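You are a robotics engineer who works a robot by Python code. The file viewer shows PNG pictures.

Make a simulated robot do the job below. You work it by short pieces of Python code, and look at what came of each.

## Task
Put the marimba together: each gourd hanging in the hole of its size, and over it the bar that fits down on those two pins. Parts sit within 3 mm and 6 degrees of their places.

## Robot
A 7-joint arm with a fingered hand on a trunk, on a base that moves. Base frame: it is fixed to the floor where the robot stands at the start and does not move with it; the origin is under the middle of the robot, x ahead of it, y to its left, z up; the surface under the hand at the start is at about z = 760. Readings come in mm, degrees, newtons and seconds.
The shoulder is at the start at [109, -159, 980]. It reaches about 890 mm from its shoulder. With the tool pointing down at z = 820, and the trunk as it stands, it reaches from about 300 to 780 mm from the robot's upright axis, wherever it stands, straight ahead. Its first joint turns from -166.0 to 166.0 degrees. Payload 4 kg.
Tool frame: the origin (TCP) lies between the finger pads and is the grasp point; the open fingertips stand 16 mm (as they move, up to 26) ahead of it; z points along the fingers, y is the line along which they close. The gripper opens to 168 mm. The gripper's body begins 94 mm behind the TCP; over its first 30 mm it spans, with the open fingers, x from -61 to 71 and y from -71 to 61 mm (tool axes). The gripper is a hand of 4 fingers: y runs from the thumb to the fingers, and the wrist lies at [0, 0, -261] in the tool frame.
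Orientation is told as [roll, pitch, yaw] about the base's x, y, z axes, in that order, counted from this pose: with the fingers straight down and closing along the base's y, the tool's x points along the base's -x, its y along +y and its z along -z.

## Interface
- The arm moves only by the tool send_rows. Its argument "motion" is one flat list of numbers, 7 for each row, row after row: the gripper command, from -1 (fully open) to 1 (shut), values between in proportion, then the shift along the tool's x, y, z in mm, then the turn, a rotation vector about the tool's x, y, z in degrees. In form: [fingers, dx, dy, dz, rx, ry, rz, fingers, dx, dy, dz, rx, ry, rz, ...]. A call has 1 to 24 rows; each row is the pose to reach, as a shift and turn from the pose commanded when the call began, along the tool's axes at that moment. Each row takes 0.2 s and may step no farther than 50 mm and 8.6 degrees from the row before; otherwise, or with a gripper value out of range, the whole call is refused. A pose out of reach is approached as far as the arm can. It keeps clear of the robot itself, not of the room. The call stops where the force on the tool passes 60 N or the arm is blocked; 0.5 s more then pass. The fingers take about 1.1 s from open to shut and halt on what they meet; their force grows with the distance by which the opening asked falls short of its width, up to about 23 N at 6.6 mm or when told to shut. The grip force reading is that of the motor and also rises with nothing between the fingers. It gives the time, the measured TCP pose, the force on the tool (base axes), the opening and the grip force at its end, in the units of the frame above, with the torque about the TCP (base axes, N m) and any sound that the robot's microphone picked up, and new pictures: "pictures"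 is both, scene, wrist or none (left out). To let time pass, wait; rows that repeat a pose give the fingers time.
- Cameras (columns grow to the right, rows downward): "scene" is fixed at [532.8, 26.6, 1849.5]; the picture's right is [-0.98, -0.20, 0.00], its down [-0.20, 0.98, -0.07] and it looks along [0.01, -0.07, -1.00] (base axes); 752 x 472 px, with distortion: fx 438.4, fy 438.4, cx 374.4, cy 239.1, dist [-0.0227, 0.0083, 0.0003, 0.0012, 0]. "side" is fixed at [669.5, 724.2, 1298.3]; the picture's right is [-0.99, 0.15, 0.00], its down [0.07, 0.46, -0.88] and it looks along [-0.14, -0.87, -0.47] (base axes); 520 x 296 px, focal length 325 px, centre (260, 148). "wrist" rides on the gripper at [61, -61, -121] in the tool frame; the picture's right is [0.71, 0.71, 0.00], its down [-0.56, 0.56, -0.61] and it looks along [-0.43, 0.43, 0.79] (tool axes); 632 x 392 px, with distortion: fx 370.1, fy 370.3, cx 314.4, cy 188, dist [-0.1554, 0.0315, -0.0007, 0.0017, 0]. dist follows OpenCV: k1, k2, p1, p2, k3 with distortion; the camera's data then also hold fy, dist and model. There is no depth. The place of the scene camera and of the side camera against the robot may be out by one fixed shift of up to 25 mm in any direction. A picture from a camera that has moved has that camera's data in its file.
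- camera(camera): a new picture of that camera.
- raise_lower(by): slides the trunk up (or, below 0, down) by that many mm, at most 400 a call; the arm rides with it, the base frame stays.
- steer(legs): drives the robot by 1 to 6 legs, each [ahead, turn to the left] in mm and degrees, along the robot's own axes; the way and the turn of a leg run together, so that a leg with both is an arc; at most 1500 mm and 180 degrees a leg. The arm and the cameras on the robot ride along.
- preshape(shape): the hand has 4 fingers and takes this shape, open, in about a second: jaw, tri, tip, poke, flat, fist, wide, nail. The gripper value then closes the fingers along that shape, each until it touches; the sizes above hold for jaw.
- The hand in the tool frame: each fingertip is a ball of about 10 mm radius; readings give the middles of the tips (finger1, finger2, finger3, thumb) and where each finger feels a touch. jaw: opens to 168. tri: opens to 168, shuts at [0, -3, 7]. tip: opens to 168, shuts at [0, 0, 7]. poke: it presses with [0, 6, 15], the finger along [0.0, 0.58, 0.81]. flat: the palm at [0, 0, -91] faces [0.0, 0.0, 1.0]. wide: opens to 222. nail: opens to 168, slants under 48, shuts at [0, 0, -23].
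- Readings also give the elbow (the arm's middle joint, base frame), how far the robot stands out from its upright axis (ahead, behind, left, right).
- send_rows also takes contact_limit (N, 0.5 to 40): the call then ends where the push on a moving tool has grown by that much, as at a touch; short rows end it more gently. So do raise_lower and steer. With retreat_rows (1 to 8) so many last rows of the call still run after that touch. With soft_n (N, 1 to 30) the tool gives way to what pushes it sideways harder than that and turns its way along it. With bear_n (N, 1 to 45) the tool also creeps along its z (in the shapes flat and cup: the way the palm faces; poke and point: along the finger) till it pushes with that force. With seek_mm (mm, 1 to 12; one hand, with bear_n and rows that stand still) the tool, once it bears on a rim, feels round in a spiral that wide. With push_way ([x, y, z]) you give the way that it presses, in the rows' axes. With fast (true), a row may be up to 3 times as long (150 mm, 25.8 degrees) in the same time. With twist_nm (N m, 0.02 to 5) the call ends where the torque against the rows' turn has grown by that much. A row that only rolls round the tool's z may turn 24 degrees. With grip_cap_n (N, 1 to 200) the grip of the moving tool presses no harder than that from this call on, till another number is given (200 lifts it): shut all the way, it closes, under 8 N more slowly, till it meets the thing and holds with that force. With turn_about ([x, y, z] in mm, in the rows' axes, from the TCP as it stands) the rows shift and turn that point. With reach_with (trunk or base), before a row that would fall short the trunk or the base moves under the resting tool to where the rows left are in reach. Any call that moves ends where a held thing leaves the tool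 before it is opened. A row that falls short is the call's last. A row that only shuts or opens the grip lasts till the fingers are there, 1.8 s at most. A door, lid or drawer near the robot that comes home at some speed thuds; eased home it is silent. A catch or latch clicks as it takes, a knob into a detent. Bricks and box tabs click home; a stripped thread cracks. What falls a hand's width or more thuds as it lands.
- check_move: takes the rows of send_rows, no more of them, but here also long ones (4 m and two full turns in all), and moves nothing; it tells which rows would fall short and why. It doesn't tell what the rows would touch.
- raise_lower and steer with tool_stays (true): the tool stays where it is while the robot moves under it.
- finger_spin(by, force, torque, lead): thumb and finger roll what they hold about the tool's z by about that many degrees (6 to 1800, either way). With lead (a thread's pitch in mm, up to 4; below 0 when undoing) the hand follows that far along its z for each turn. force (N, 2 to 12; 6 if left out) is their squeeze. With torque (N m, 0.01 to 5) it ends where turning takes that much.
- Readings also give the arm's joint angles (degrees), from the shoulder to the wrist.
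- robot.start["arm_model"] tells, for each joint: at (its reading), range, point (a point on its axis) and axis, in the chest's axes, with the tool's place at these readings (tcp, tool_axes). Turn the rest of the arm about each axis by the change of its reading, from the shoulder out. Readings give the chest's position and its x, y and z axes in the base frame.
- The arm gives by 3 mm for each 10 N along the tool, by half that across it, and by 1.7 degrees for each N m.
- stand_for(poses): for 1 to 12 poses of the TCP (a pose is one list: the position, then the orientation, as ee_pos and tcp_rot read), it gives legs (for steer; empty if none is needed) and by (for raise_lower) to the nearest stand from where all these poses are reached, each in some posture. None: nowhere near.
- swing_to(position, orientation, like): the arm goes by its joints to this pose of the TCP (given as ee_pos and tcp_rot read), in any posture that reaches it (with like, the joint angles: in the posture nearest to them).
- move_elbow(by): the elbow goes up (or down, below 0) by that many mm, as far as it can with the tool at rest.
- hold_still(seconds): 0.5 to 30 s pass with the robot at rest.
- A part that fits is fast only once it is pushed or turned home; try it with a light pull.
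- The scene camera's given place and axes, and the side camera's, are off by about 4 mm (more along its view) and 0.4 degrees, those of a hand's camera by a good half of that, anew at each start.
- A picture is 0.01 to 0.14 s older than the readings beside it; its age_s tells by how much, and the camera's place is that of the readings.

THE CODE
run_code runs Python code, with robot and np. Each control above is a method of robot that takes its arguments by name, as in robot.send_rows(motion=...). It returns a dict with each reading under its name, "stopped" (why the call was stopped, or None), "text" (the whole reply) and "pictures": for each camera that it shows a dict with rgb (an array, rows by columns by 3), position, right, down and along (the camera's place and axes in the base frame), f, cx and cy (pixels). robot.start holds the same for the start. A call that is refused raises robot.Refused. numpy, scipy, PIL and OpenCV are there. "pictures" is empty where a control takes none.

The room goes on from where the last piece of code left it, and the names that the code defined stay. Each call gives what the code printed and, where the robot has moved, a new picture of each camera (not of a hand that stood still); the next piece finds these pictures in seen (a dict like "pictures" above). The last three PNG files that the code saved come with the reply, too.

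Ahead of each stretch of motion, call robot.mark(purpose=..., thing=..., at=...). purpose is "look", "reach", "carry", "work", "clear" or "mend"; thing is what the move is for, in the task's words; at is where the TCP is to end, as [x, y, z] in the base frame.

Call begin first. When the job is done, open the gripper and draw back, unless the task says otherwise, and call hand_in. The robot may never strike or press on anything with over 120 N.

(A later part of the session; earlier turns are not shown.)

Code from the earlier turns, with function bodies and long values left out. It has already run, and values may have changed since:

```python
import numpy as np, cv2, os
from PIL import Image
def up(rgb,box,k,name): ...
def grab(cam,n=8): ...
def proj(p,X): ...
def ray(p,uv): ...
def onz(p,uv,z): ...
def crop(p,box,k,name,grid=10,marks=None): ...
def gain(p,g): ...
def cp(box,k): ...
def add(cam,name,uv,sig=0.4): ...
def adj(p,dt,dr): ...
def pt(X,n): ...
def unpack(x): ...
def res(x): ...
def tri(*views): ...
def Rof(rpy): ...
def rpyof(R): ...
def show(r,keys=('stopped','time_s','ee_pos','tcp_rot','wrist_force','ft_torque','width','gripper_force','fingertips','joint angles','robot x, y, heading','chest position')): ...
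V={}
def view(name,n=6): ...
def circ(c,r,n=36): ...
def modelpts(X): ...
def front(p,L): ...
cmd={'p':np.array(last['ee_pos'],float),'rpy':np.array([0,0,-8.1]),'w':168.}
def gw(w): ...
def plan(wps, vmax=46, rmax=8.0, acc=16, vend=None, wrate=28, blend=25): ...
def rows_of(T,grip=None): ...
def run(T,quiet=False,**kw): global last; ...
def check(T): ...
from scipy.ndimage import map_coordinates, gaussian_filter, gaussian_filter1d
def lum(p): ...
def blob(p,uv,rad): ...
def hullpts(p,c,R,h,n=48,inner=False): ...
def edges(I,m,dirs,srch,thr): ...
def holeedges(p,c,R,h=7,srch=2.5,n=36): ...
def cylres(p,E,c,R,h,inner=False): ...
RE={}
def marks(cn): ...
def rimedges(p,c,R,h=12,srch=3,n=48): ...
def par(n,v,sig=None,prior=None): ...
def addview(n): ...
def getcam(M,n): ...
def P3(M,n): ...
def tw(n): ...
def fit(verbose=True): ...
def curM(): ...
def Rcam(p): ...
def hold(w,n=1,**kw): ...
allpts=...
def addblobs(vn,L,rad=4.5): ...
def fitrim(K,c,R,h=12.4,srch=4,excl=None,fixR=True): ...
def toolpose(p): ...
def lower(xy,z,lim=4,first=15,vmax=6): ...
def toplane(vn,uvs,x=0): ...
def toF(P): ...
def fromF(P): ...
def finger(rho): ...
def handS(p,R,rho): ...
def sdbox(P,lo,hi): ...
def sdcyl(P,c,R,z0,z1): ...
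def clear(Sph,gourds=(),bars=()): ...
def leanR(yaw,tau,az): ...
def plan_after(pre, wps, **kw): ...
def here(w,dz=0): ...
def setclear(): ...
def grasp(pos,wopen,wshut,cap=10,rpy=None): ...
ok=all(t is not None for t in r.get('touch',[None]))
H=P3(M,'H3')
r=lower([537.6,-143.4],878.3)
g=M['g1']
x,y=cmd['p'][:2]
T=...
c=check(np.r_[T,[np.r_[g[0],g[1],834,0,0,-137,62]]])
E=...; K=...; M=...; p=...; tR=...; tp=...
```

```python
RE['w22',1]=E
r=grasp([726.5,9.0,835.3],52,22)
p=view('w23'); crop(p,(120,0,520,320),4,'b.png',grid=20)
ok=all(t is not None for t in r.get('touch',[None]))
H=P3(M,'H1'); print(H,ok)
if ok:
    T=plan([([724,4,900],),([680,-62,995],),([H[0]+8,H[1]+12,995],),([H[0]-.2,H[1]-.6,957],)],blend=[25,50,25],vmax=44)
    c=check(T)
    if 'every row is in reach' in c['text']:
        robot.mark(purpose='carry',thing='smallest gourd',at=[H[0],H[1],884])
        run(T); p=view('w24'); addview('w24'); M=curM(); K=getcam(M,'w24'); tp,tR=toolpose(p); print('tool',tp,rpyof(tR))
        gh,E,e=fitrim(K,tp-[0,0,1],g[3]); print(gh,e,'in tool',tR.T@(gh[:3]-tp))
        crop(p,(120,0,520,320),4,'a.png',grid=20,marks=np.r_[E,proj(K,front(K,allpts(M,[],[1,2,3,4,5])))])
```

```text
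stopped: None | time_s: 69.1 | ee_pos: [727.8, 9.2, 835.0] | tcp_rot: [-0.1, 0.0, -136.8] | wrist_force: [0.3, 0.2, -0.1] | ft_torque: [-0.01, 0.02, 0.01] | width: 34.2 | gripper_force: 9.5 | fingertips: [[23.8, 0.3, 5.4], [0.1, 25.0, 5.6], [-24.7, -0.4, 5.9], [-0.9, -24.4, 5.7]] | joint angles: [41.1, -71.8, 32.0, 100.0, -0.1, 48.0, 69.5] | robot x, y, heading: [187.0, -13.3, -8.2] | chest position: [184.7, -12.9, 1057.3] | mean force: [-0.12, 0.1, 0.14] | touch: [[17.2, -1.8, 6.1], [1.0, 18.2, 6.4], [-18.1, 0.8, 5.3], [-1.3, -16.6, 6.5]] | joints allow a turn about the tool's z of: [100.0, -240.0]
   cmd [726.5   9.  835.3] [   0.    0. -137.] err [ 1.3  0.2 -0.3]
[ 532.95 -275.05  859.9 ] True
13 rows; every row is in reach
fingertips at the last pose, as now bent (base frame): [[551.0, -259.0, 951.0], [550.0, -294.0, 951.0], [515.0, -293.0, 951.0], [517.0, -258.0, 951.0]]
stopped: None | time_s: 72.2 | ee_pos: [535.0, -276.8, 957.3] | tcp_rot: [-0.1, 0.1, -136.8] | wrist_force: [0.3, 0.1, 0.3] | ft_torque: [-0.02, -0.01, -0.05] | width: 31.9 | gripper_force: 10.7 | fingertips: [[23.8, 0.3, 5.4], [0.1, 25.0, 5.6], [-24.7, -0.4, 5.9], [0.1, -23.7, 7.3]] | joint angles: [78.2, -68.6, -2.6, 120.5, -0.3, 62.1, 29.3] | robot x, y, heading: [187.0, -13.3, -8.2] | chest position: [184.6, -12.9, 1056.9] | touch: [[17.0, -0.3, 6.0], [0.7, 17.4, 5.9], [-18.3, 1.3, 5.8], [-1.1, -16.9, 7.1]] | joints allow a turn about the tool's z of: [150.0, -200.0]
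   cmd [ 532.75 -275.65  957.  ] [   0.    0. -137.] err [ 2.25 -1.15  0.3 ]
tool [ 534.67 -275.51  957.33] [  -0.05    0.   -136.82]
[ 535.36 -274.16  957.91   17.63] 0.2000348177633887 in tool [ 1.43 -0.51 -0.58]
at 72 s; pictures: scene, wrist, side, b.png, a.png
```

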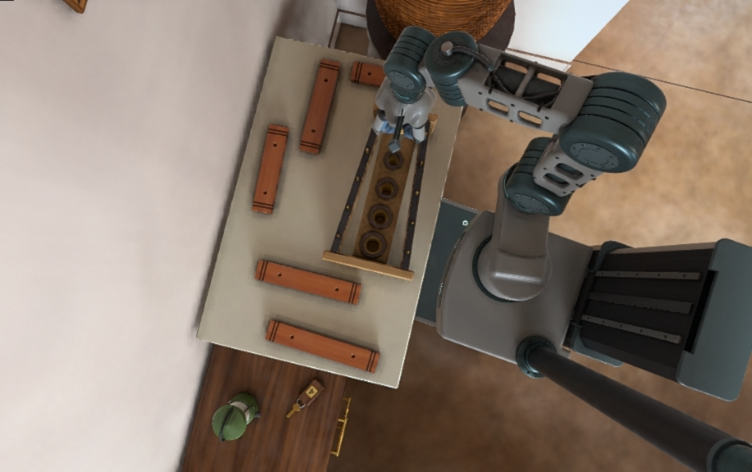

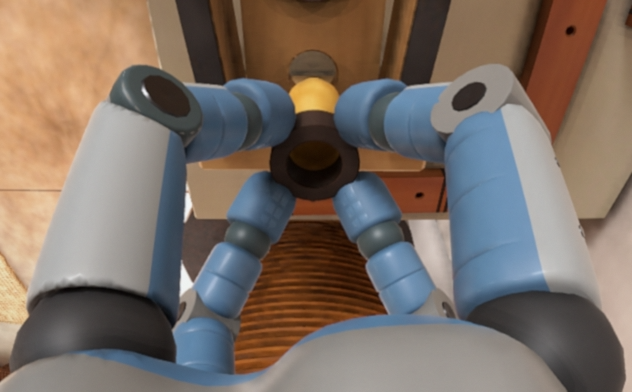

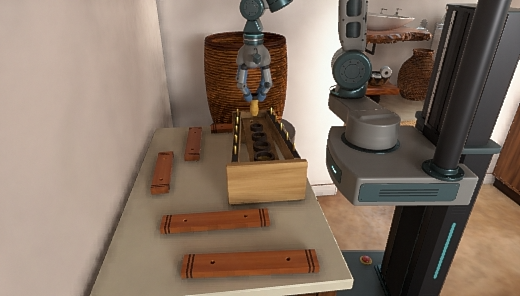

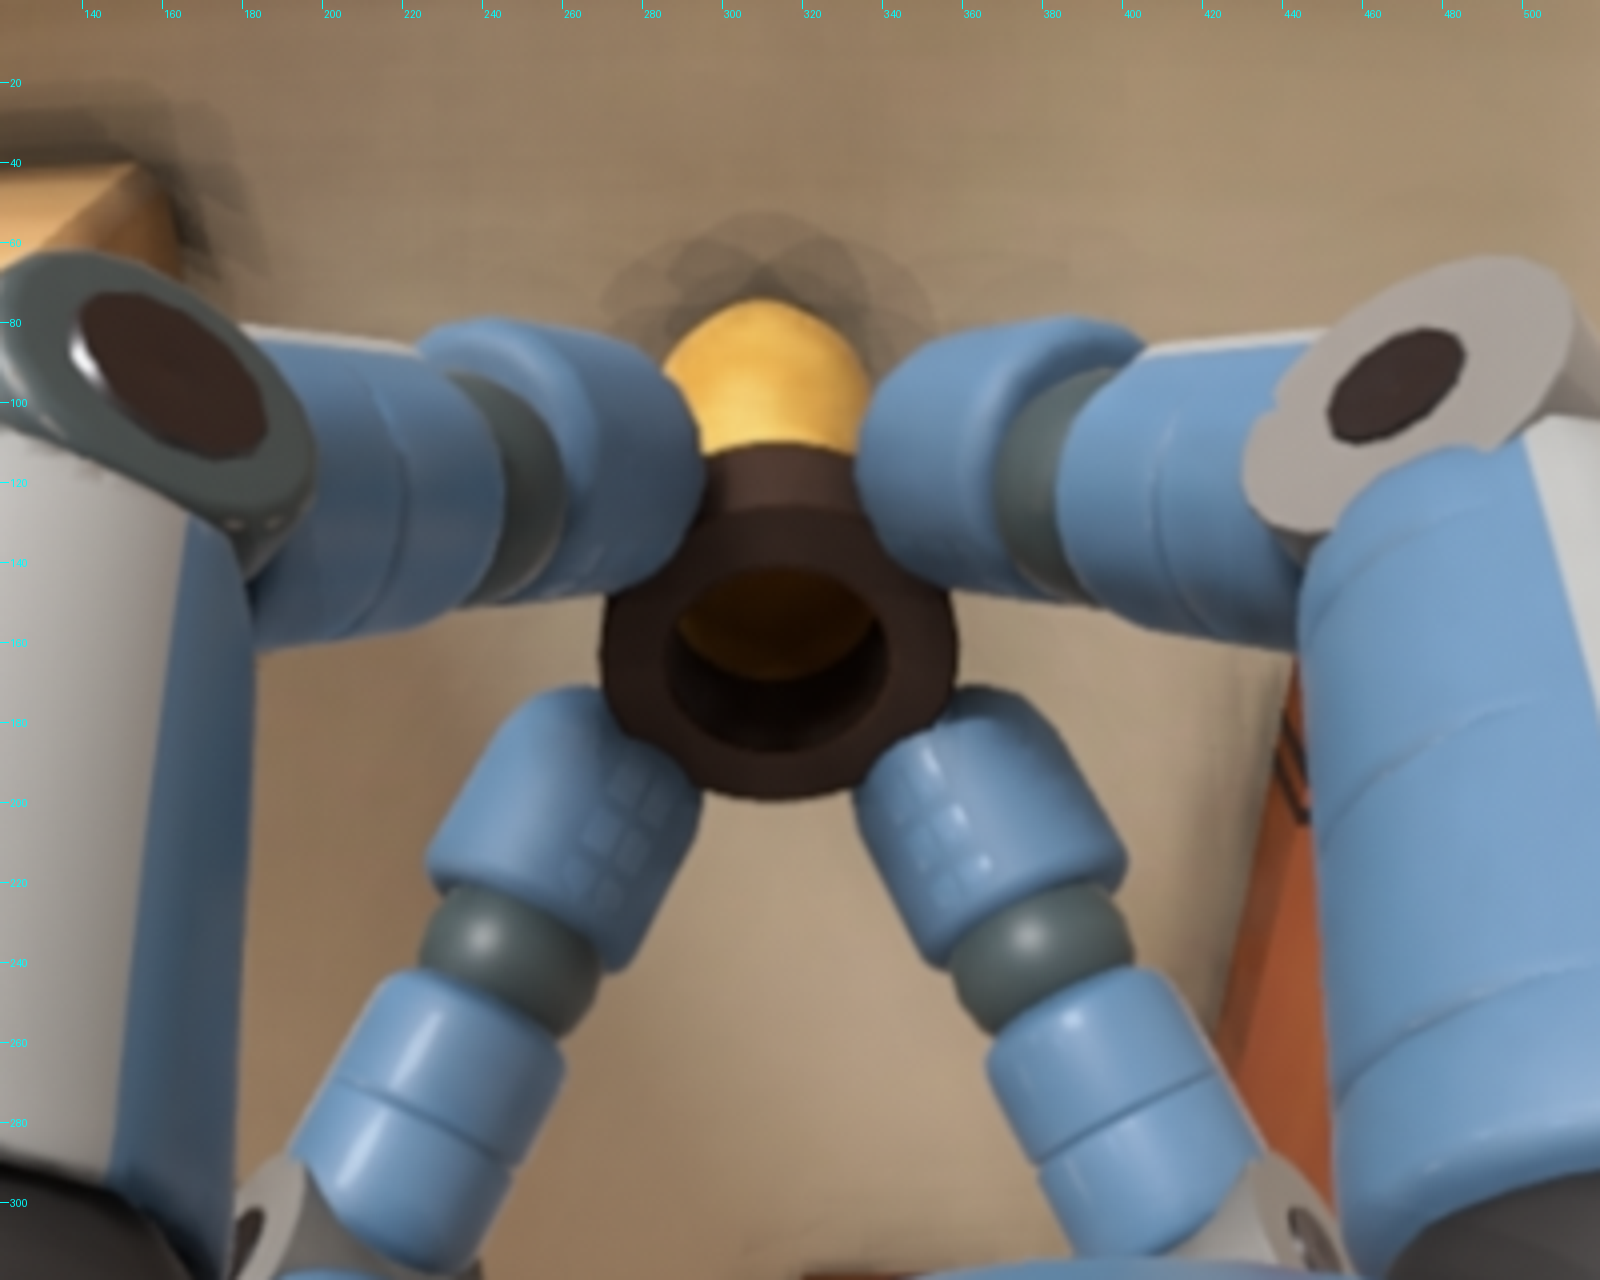

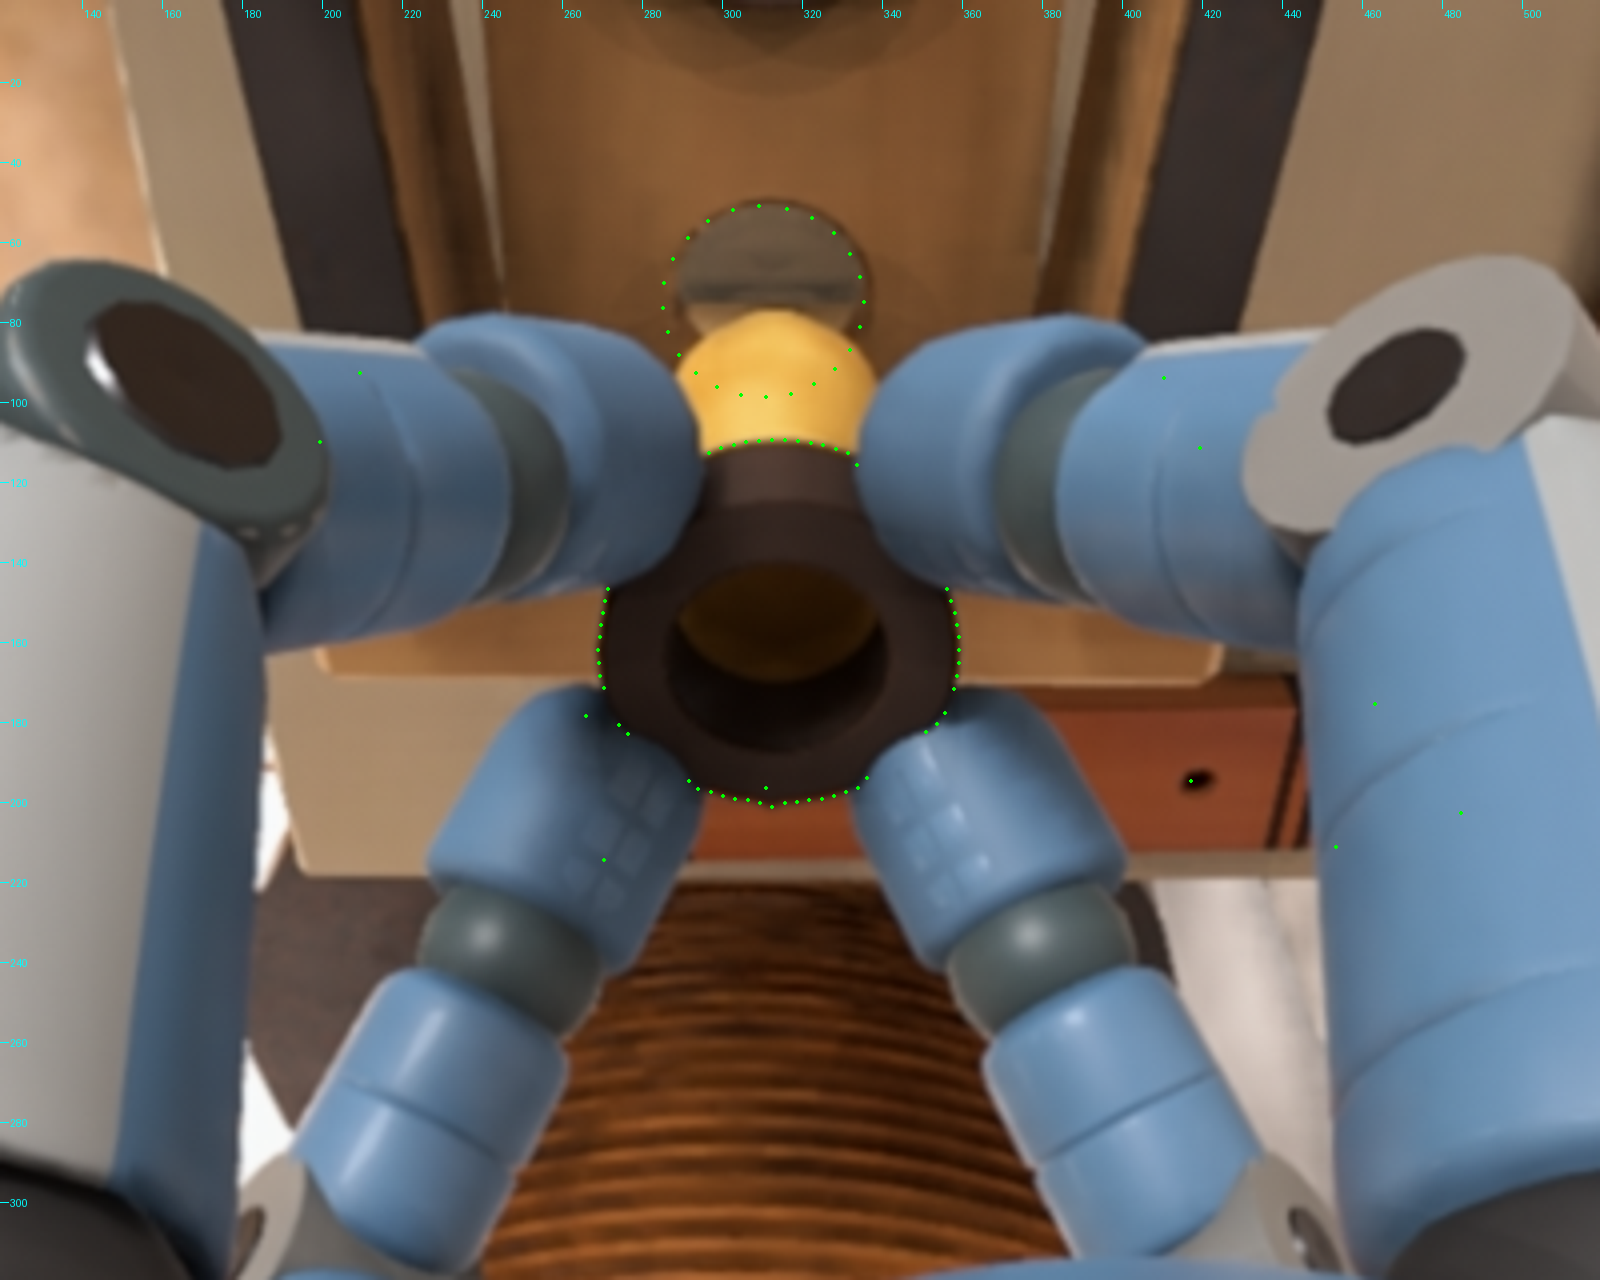

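```python
r=lower([532.6,-274.6],883)
p=view('w25'); K=getcam(curM(),p); tp,tR=toolpose(p); print('tool',tp,rpyof(tR))
crop(p,(120,0,520,320),4,'a.png',grid=20,marks=proj(K,front(K,allpts(M))))
# basket
Kc=getcam(M,'scene'); Ks=getcam(M,'side')
sc_pts=np.array([(376,3),(380,20),(392,38),(410,50),(435,57),(460,53),(480,40),(495,22),(509,2)],float)
crop(gain(grab('scene'),.65),(340,0,540,110),7,'b.png')
```

```text
stopped: None | time_s: 75.6 | ee_pos: [534.3, -274.7, 882.8] | tcp_rot: [-0.1, 0.0, -136.8] | wrist_force: [-0.9, -0.1, 0.1] | ft_torque: [-0.02, 0.0, 0.02] | width: 32.0 | gripper_force: 10.0 | fingertips: [[23.8, 0.3, 5.4], [0.1, 25.0, 5.6], [-24.7, -0.4, 5.9], [-0.3, -24.1, 6.4]] | joint angles: [77.8, -68.4, 5.0, 128.5, -0.1, 46.5, 29.4] | robot x, y, heading: [187.0, -13.3, -8.2] | chest position: [184.6, -13.0, 1056.9] | touch: [[16.8, -0.9, 5.6], [0.9, 18.2, 5.5], [-17.7, 1.2, 6.3], [-1.2, -17.2, 5.9]] | joints allow a turn about the tool's z of: [150.0, -200.0]
   cmd [ 532.6 -274.6  883. ] [   0.    0. -137.] err [ 1.7 -0.1 -0.2]
tool [ 532.93 -274.87  883.08] [  -0.01    0.01 -136.83]
at 76 s; pictures: scene, wrist, side, a.png, b.png
```

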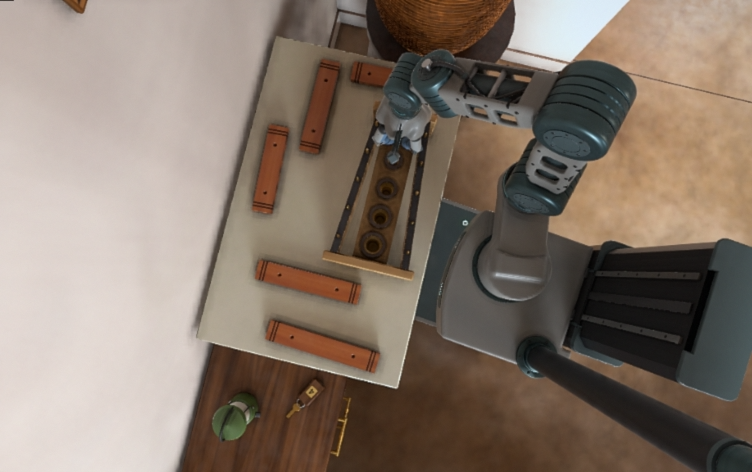

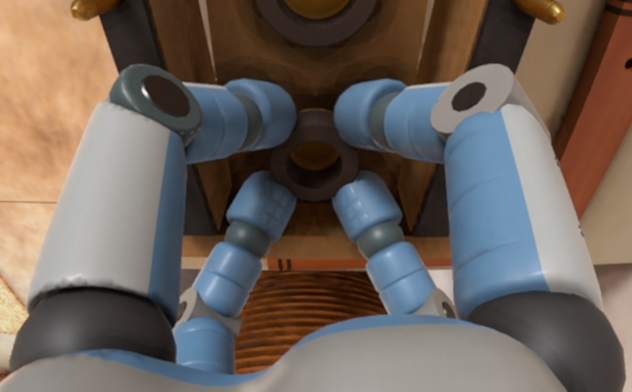

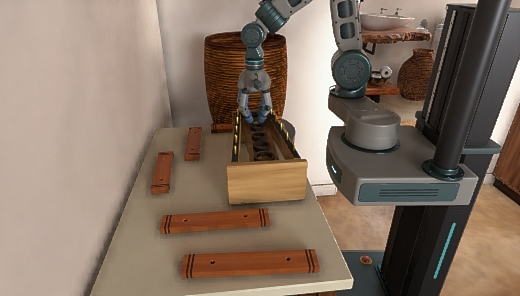

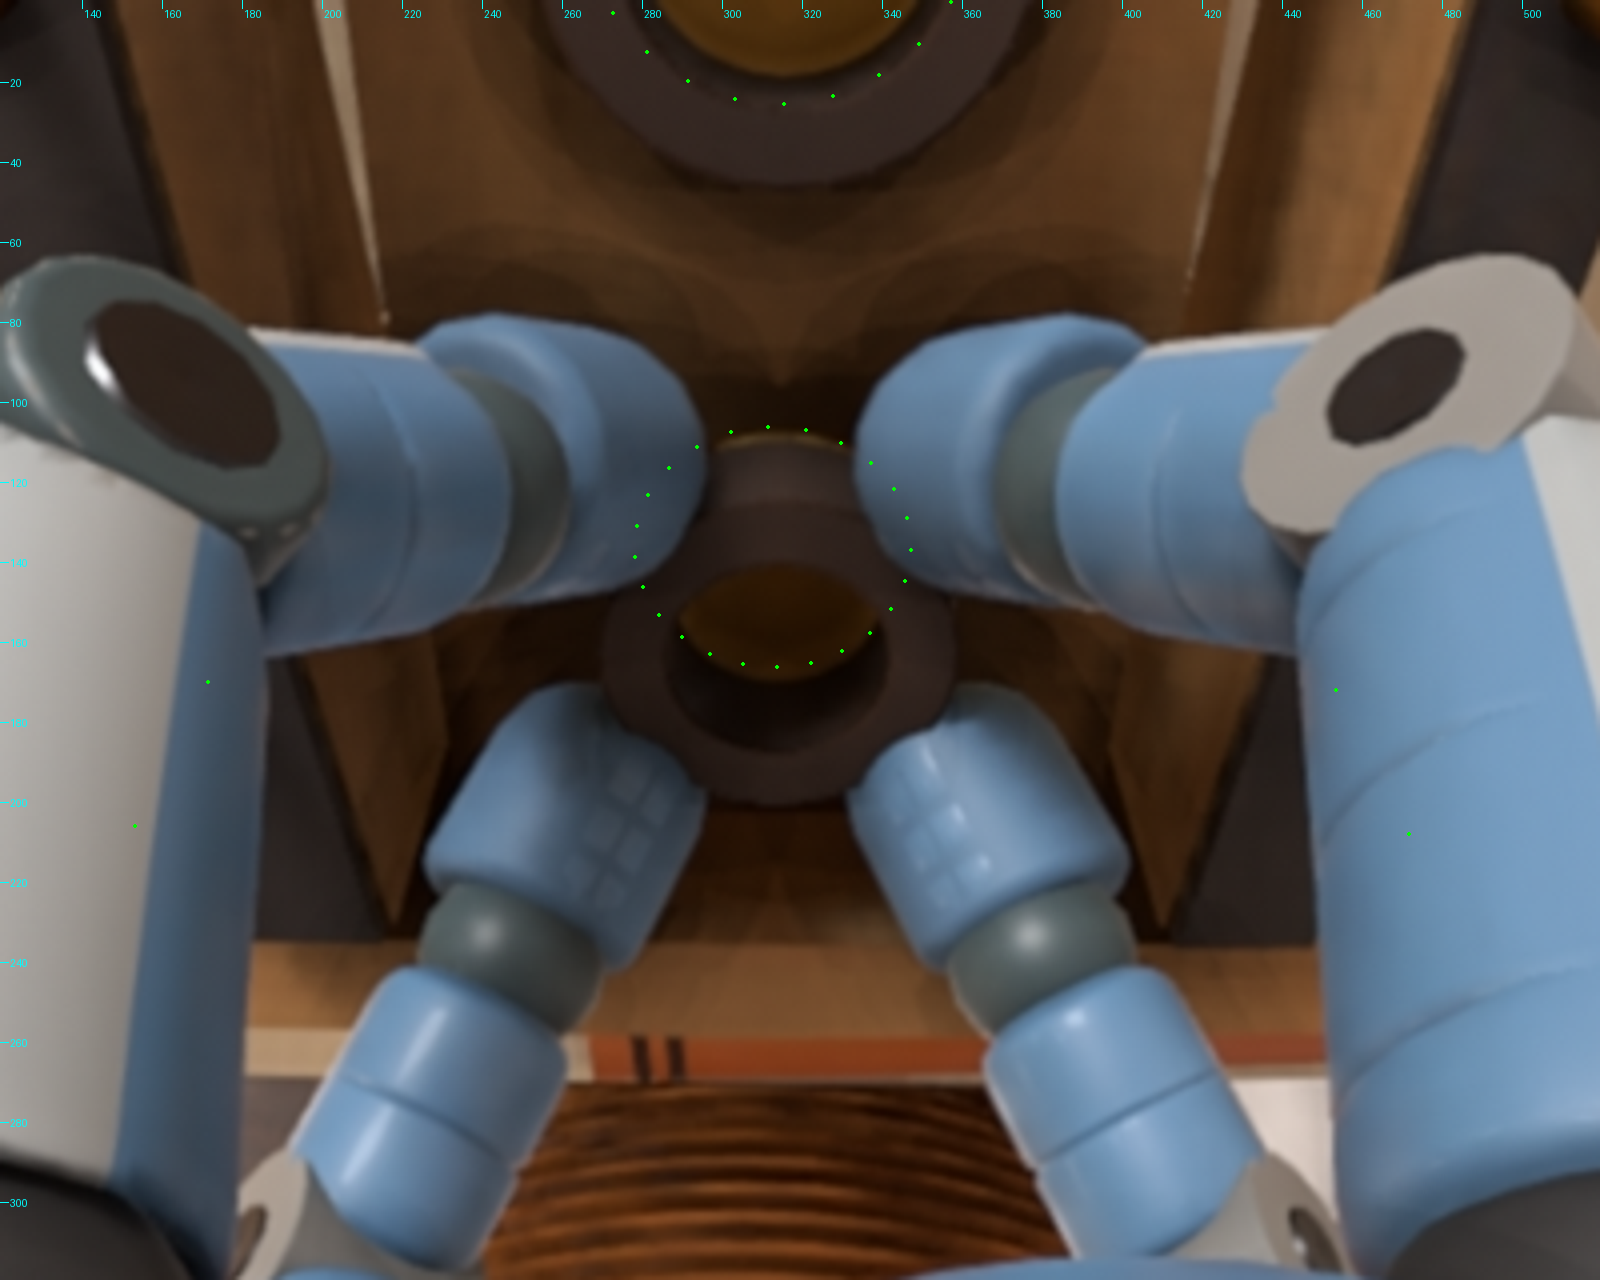

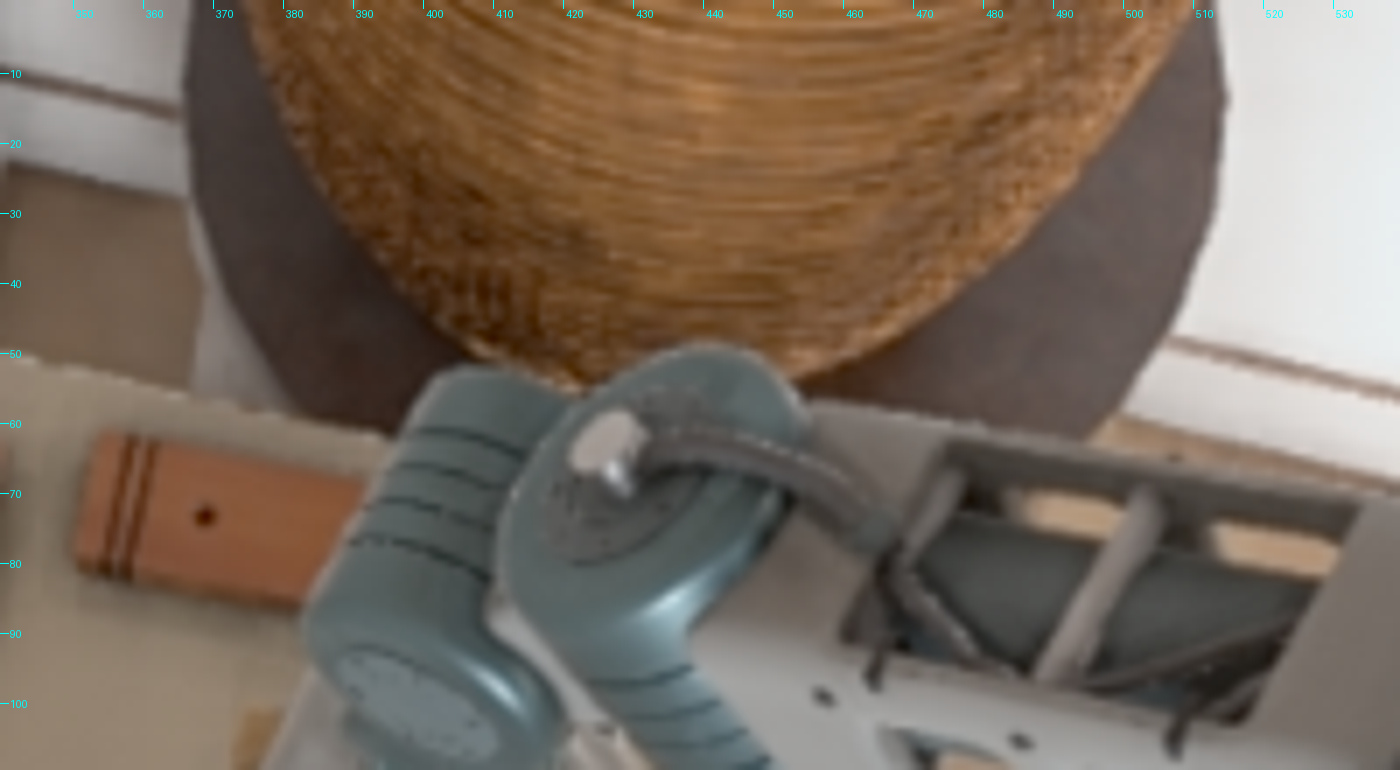

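```python
for z in(500,550,600,650,700):
    c=onz(Kc,(440,12),z)[0]; R_=np.linalg.norm(onz(Kc,(514.5,14),z)[0]-onz(Kc,(365.7,12),z)[0])/2
    q=proj(Ks,circ(c,R_,360)); k=q[:,0].argmax()
    print(z,c,R_,'side right edge',q[k],'centre',proj(Ks,c))
# basket as a body of revolution: silhouettes in side and wrist pictures
def silh(K,uv,c):
    D=ray(K,uv)[0]; o=K['position']; t=((c-o[:2])@D[:2])/(D[:2]@D[:2]); P=o+D*t; return np.linalg.norm(P[:2]-c),P[2]
for c in([480,-720],[475,-760],[470,-800]):
    c=np.array(c,float); print(c,[np.round(silh(Ks,uv,c)) for uv in[(204.5,40),(285.5,40),(203.7,60),(286.7,60),(207,100),(284,100)]], np.round(silh(getcam(M,V['w15']),(213,243),c)),np.round(silh(getcam(M,V['w12']),(274,318),c)))
```

```text
500 [ 484.68 -806.41  500.  ] 239.52089337017205 side right edge [295.17 145.34] centre [[250.31 143.57]]
550 [ 486.23 -775.1   550.  ] 230.66547214514574 side right edge [295.13 139.46] centre [[250.62 137.77]]
600 [ 487.77 -743.8   600.  ] 221.81005092011964 side right edge [295.08 133.21] centre [[250.96 131.6 ]]
650 [ 489.32 -712.49  650.  ] 212.95462969509333 side right edge [295.03 126.57] centre [[251.31 125.05]]
700 [ 490.86 -681.19  700.  ] 204.09920847006723 side right edge [294.98 119.48] centre [[251.69 118.05]]
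[ 480. -720.] [array([ 203., 1055.]), array([ 146., 1050.]), array([213., 972.]), array([154., 965.]), array([213., 789.]), array([148., 779.])] [151. 762.] [143. 728.]
[ 475. -760.] [array([ 208., 1048.]), array([ 150., 1044.]), array([219., 963.]), array([158., 956.]), array([219., 775.]), array([152., 765.])] [159. 743.] [144. 717.]
[ 470. -800.] [array([ 213., 1042.]), array([ 154., 1037.]), array([224., 954.]), array([163., 947.]), array([224., 761.]), array([157., 751.])] [167. 724.] [145. 706.]
at 76 s; pictures: none, as the robot has not moved
```

```python
b=M['b1']; x,y=cmd['p'][:2]; yw=-135+b[2]
pre=[np.r_[x,y+.6,884,0,0,-137,39],np.r_[x,y+1.2,885,0,0,-137,41]]
T=plan_after(pre,[([x,y+1,945],None,42),([b[0]-6,b[1]+6,945],yw,90),([b[0],b[1],835],yw,98)],blend=[30,45])
for q in T: print(q,min(clear(handS(q[:3],Rof(q[3:6]),q[6]/2+8),gourds=[2]).items(),key=lambda a:a[1]))
c=check(np.r_[T,[np.r_[b[0],b[1],778,0,0,yw,96]]])
if 'every row is in reach' in c['text']:
    robot.mark(purpose='clear',thing='smallest gourd',at=[x,y+1,885])
    run(T[:2],quiet=True)
    p=view('w26'); crop(p,(120,0,520,320),3,'b.png',grid=20)
    robot.mark(purpose='reach',thing='shortest bar',at=[b[0],b[1],779])
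    run(T[2:])
    p=view('w27'); addview('w27'); M=curM(); K=getcam(M,'w27'); tp,tR=toolpose(p); print('tool',tp,rpyof(tR))
    crop(p,(0,0,632,330),2,'a.png',grid=20,marks=proj(K,front(K,allpts(M,[],[1,2,3]))))
```

```text
[ 532.6 -274.   884.     0.     0.  -137.    39. ] ('plate1', 0.9)
[ 532.6 -273.4  885.     0.     0.  -137.    41. ] ('plate1', 1.4)
[ 532.6  -273.44  896.35    0.      0.   -137.     41.19] ('plate1', 6.2)
[ 532.73 -273.98  921.86    0.      0.   -137.     41.75] ('pin', 25.0)
[ 540.2  -300.43  944.92    0.      0.   -136.75   50.14] ('pin', 24.1)
[ 551.31 -339.67  945.      0.      0.   -136.39   62.04] ('pin', 31.1)
[ 562.43 -378.91  945.      0.      0.   -136.03   73.94] ('plate1', 48.7)
[ 573.45 -416.79  937.64    0.      0.   -135.68   85.85] ('plate1', 57.2)
[ 579.69 -434.04  902.88    0.      0.   -135.54   93.03] ('plate1', 51.0)
[ 581.73 -436.15  866.11    0.      0.   -135.54   95.74] ('plate1', 47.0)
[ 582.96 -437.38  843.49    0.      0.   -135.54   97.38] ('plate1', 41.3)
[ 583.42 -437.84  835.      0.      0.   -135.54   98.  ] ('plate1', 40.6)
13 rows; every row is in reach
fingertips at the last pose, as now bent (base frame): [[600.0, -421.0, 772.0], [601.0, -456.0, 772.0], [565.0, -455.0, 772.0], [567.0, -421.0, 772.0]]
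stopped: None | time_s: 79.0 | ee_pos: [581.8, -437.9, 834.2] | tcp_rot: [0.1, 0.2, -135.8] | wrist_force: [0.6, 0.3, -0.2] | ft_torque: [-0.02, 0.01, 0.02] | width: 96.3 | gripper_force: 0.0 | fingertips: [[58.0, -0.3, 5.5], [0.2, 58.0, 6.0], [-58.5, -0.2, 6.3], [0.2, -58.3, 6.1]] | joint angles: [77.8, -48.6, 32.9, 98.6, -0.1, 48.4, 8.5] | robot x, y, heading: [187.0, -13.3, -8.2] | chest position: [184.7, -13.1, 1057.8] | joints allow a turn about the tool's z of: [170.0, -180.0]
   cmd [ 583.42 -437.84  835.  ] [   0.      0.   -135.54] err [-1.62 -0.06 -0.8 ]
tool [ 582.07 -438.2   834.33] [   0.09   -0.03 -135.8 ]
at 79 s; pictures: scene, wrist, side, b.png, a.png
```

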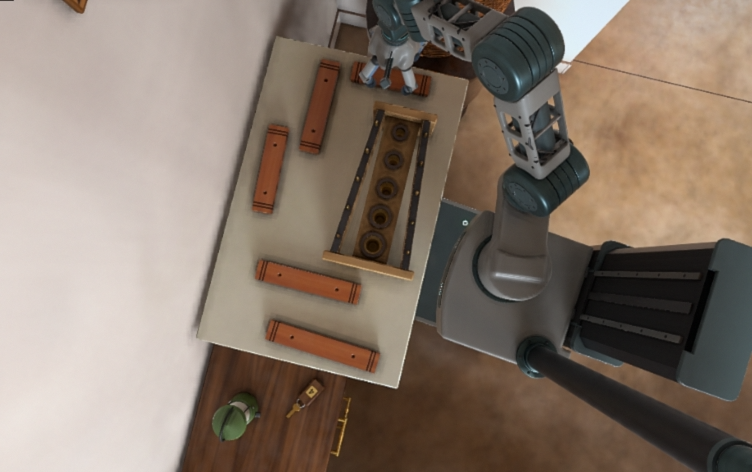

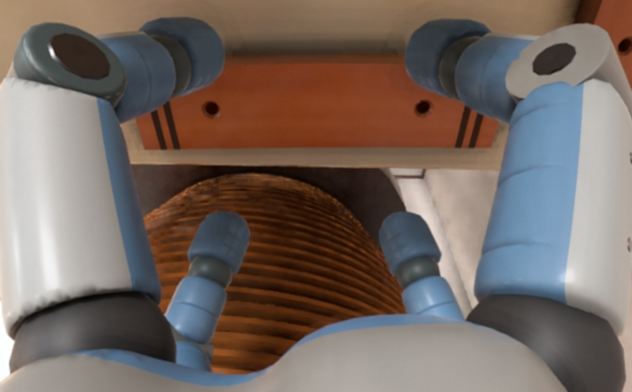

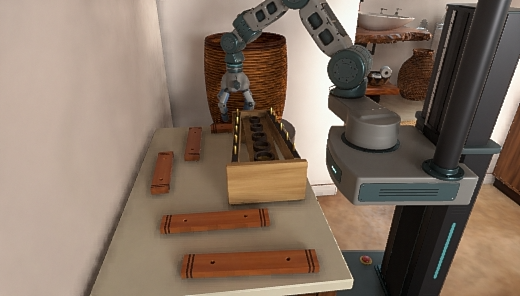

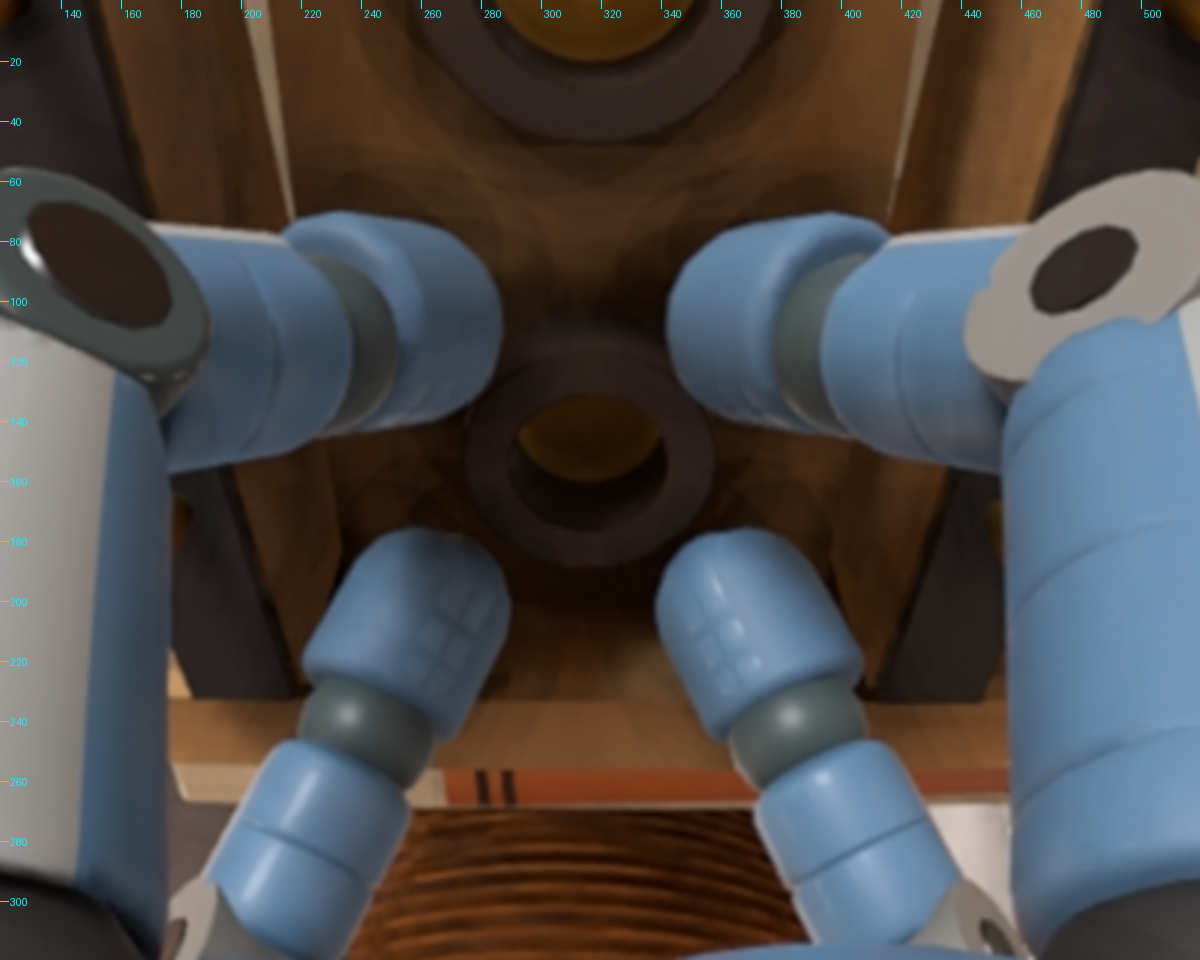

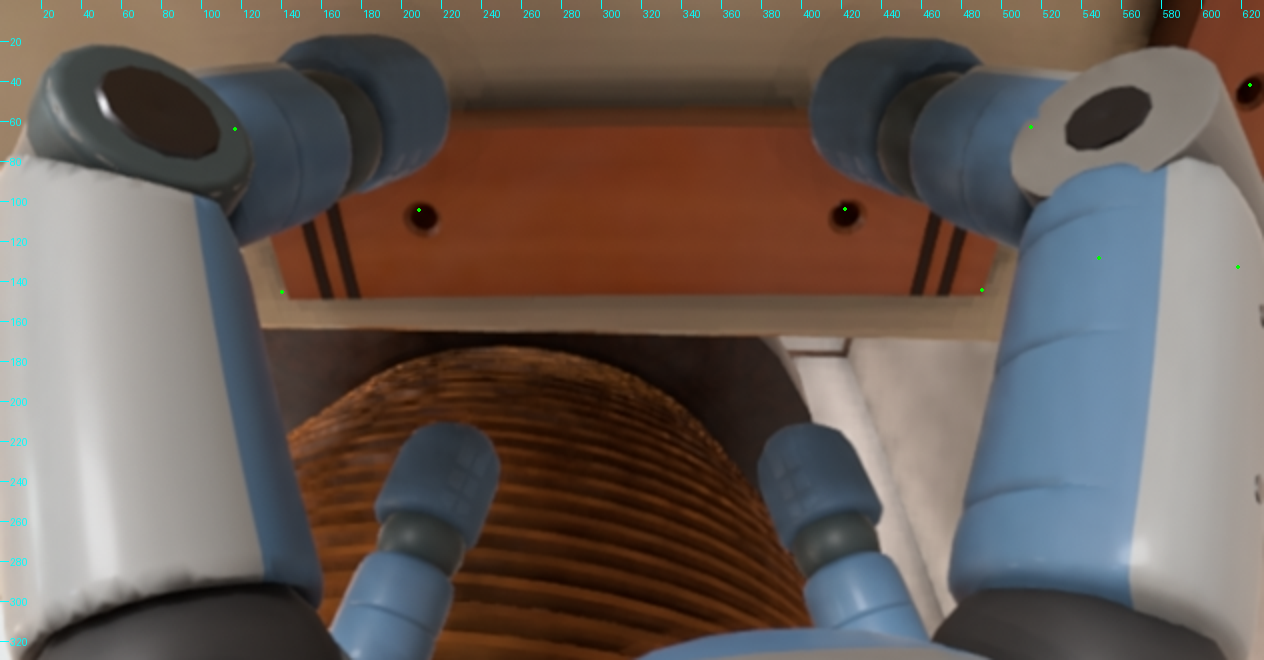

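```python
p=V['w27']
def tile(ims,name):
    W=sum(i.width for i in ims); Hh=max(i.height for i in ims); o=Image.new('RGB',(W,Hh)); x=0
    for i in ims: o.paste(i,(x,0)); x+=i.width
    o.save(name)
def crp(p,box,k,g=.7,**kw):
    crop(gain(p,g),box,k,'_t.png',**kw); im=Image.open('_t.png').copy(); os.remove('_t.png'); return im
tile([crp(p,(190,87,232,129),18),crp(p,(400,85,442,127),18)],'a.png')
tile([crp(V['w16'],(10,0,100,80),9),crp(V['w16'],(535,0,625,80),9)],'b.png')
tile([crp(V['w13'],(575,25,625,70),14),crp(V['w3'],(140,110,220,210),8)],'c.png')
```

```text
at 79 s; pictures: a.png, b.png, c.png
```

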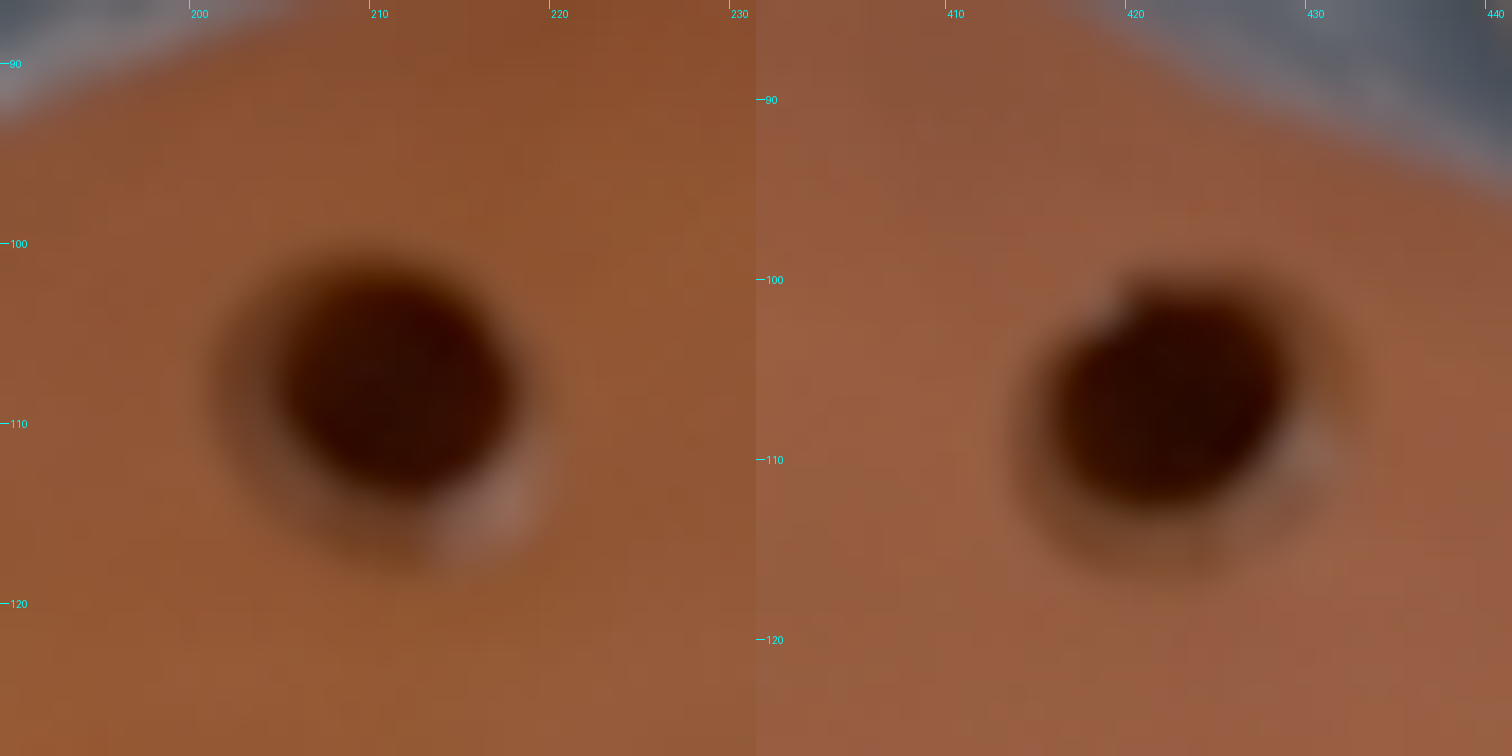

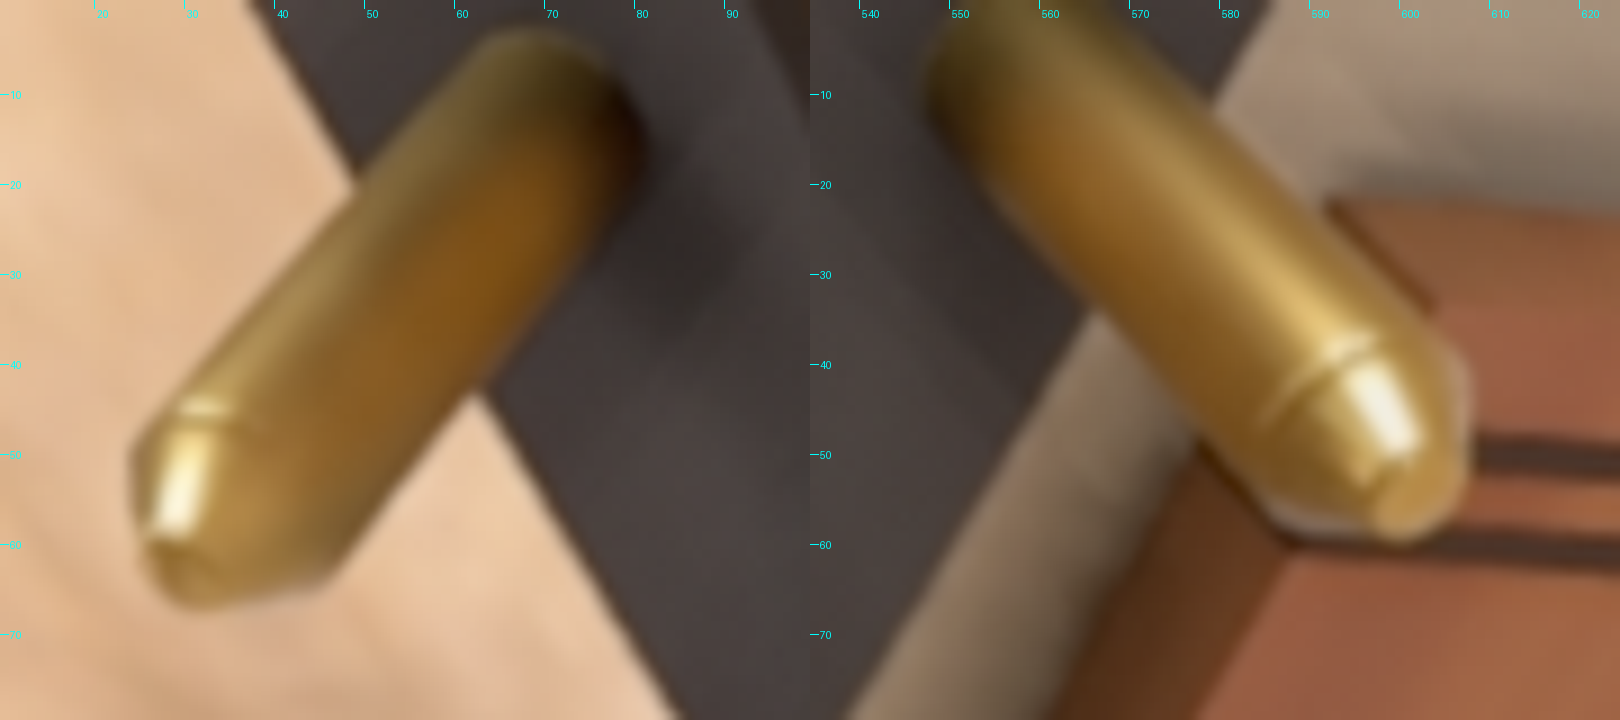

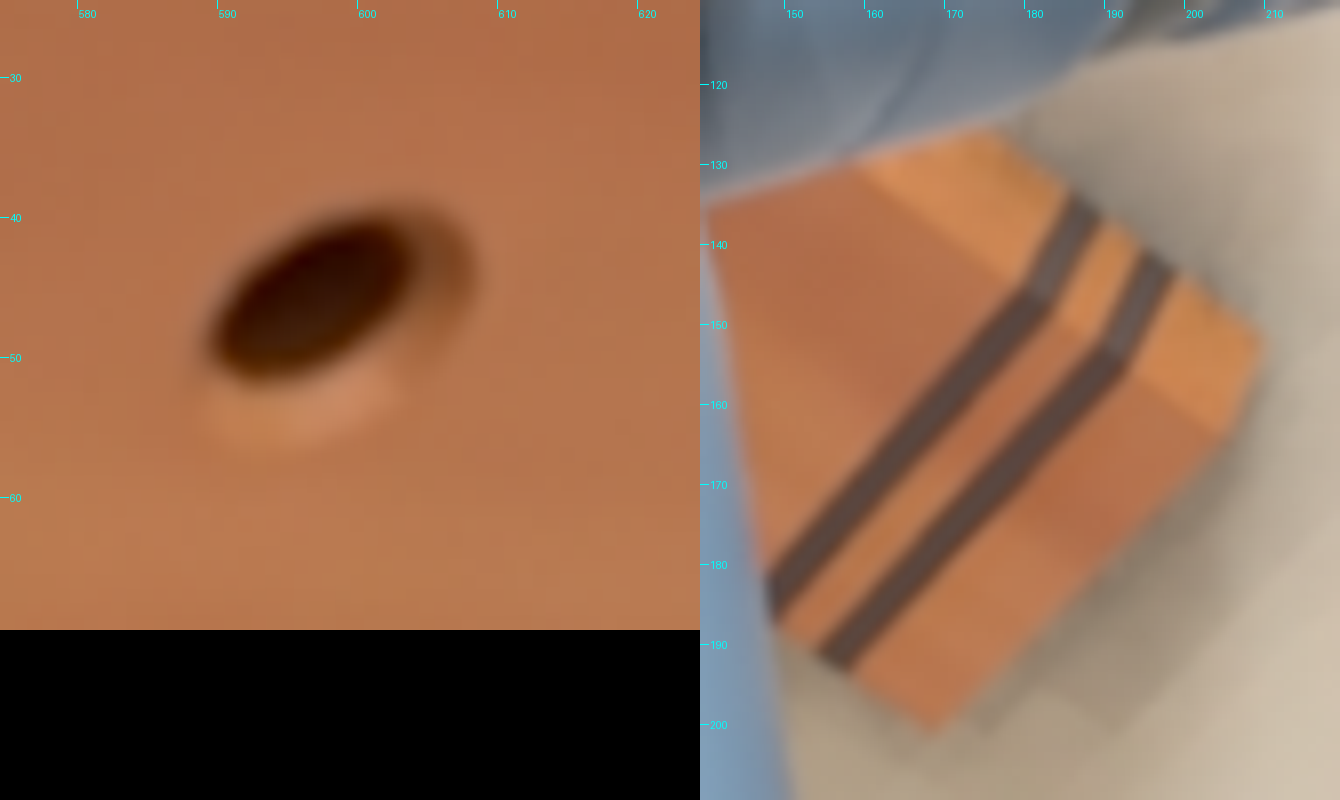

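```python
K=getcam(M,'w27')
ha=blob(p,(422.3,106.6),9); hb=blob(p,(211.2,107.5),9); print(ha,hb)
for z in(774,775,776,777,778):
    a_,b_=onz(K,[ha,hb],z); print(z,(a_+b_)/2,np.linalg.norm(a_-b_),np.degrees(np.arctan2(*(a_-b_)[1::-1])))
print('expected spacing',2*(M['frame'][4]-2*M['frame'][5]))
K3=getcam(M,'w3')
top=onz(K3,(205.5,164.3),777.5)[0]; other=onz(K3,(168.6,201.3),777.5)[0]; print('width',np.linalg.norm(top-other))
for z in(760,762,764): print(z,onz(K3,(210.3,152.0),z)[0]-top)
def scanv(I,u,v0,v1,sgn):
    t=np.arange(v0,v1,.1); pr=np.mean([map_coordinates(I,[t,np.full_like(t,u+du)],order=1) for du in(-4,-2,0,2,4)],0); g=sgn*gaussian_filter1d(pr,8,order=1); return t[g.argmax()]
f=p['f32']; I=f[...,0]-f[...,1]
for u in(250,314,380):
    far=scanv(I,u,140,156,-1); near=scanv(f[...,0],u,58,68,1); bot=scanv(I,u,48,57,1)
    print(u,far,near,bot,onz(K,[(u,far),(u,near)],777.5)[:,1],onz(K,(u,bot),762)[0,1])
K8=getcam(M,'w8'); print('b3 end',onz(K8,[(297.3,204.3),(350.6,204.3)],777.5),onz(K8,[(297.8,193.5),(350.2,193.5)],762))
```

```text
[422.54 106.98] [210.87 108.22]
774 [ 584.06 -441.01  774.  ] 113.47055173326495 -0.29281572805991424
775 [ 584.06 -440.54  775.  ] 112.8394188267106 -0.29281572805991907
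776 [ 584.06 -440.06  776.  ] 112.20828592015621 -0.2928157280599239
777 [ 584.05 -439.58  777.  ] 111.57715301360196 -0.2928157280599285
778 [ 584.05 -439.11  778.  ] 110.9460201070476 -0.29281572805993344
expected spacing 112.0559045042396
width 48.33157384888274
760 [  0.25  -1.35 -17.5 ]
762 [ -0.13   0.03 -15.5 ]
764 [ -0.52   1.41 -13.5 ]
250 147.69999999999956 64.10000000000008 54.10000000000009 [-463.84 -415.95] -415.8524802463718
314 146.9999999999996 62.80000000000007 53.40000000000008 [-463.93 -415.96] -416.2217479513221
380 146.8999999999996 63.10000000000007 52.80000000000007 [-464.17 -416.2 ] -415.9708638870625
b3 end [[ 725.5  -212.15  777.5 ]
 [ 772.22 -213.87  777.5 ]] [[ 725.45 -212.39  762.  ]
 [ 773.13 -214.13  762.  ]]
at 79 s; pictures: none, as the robot has not moved
```

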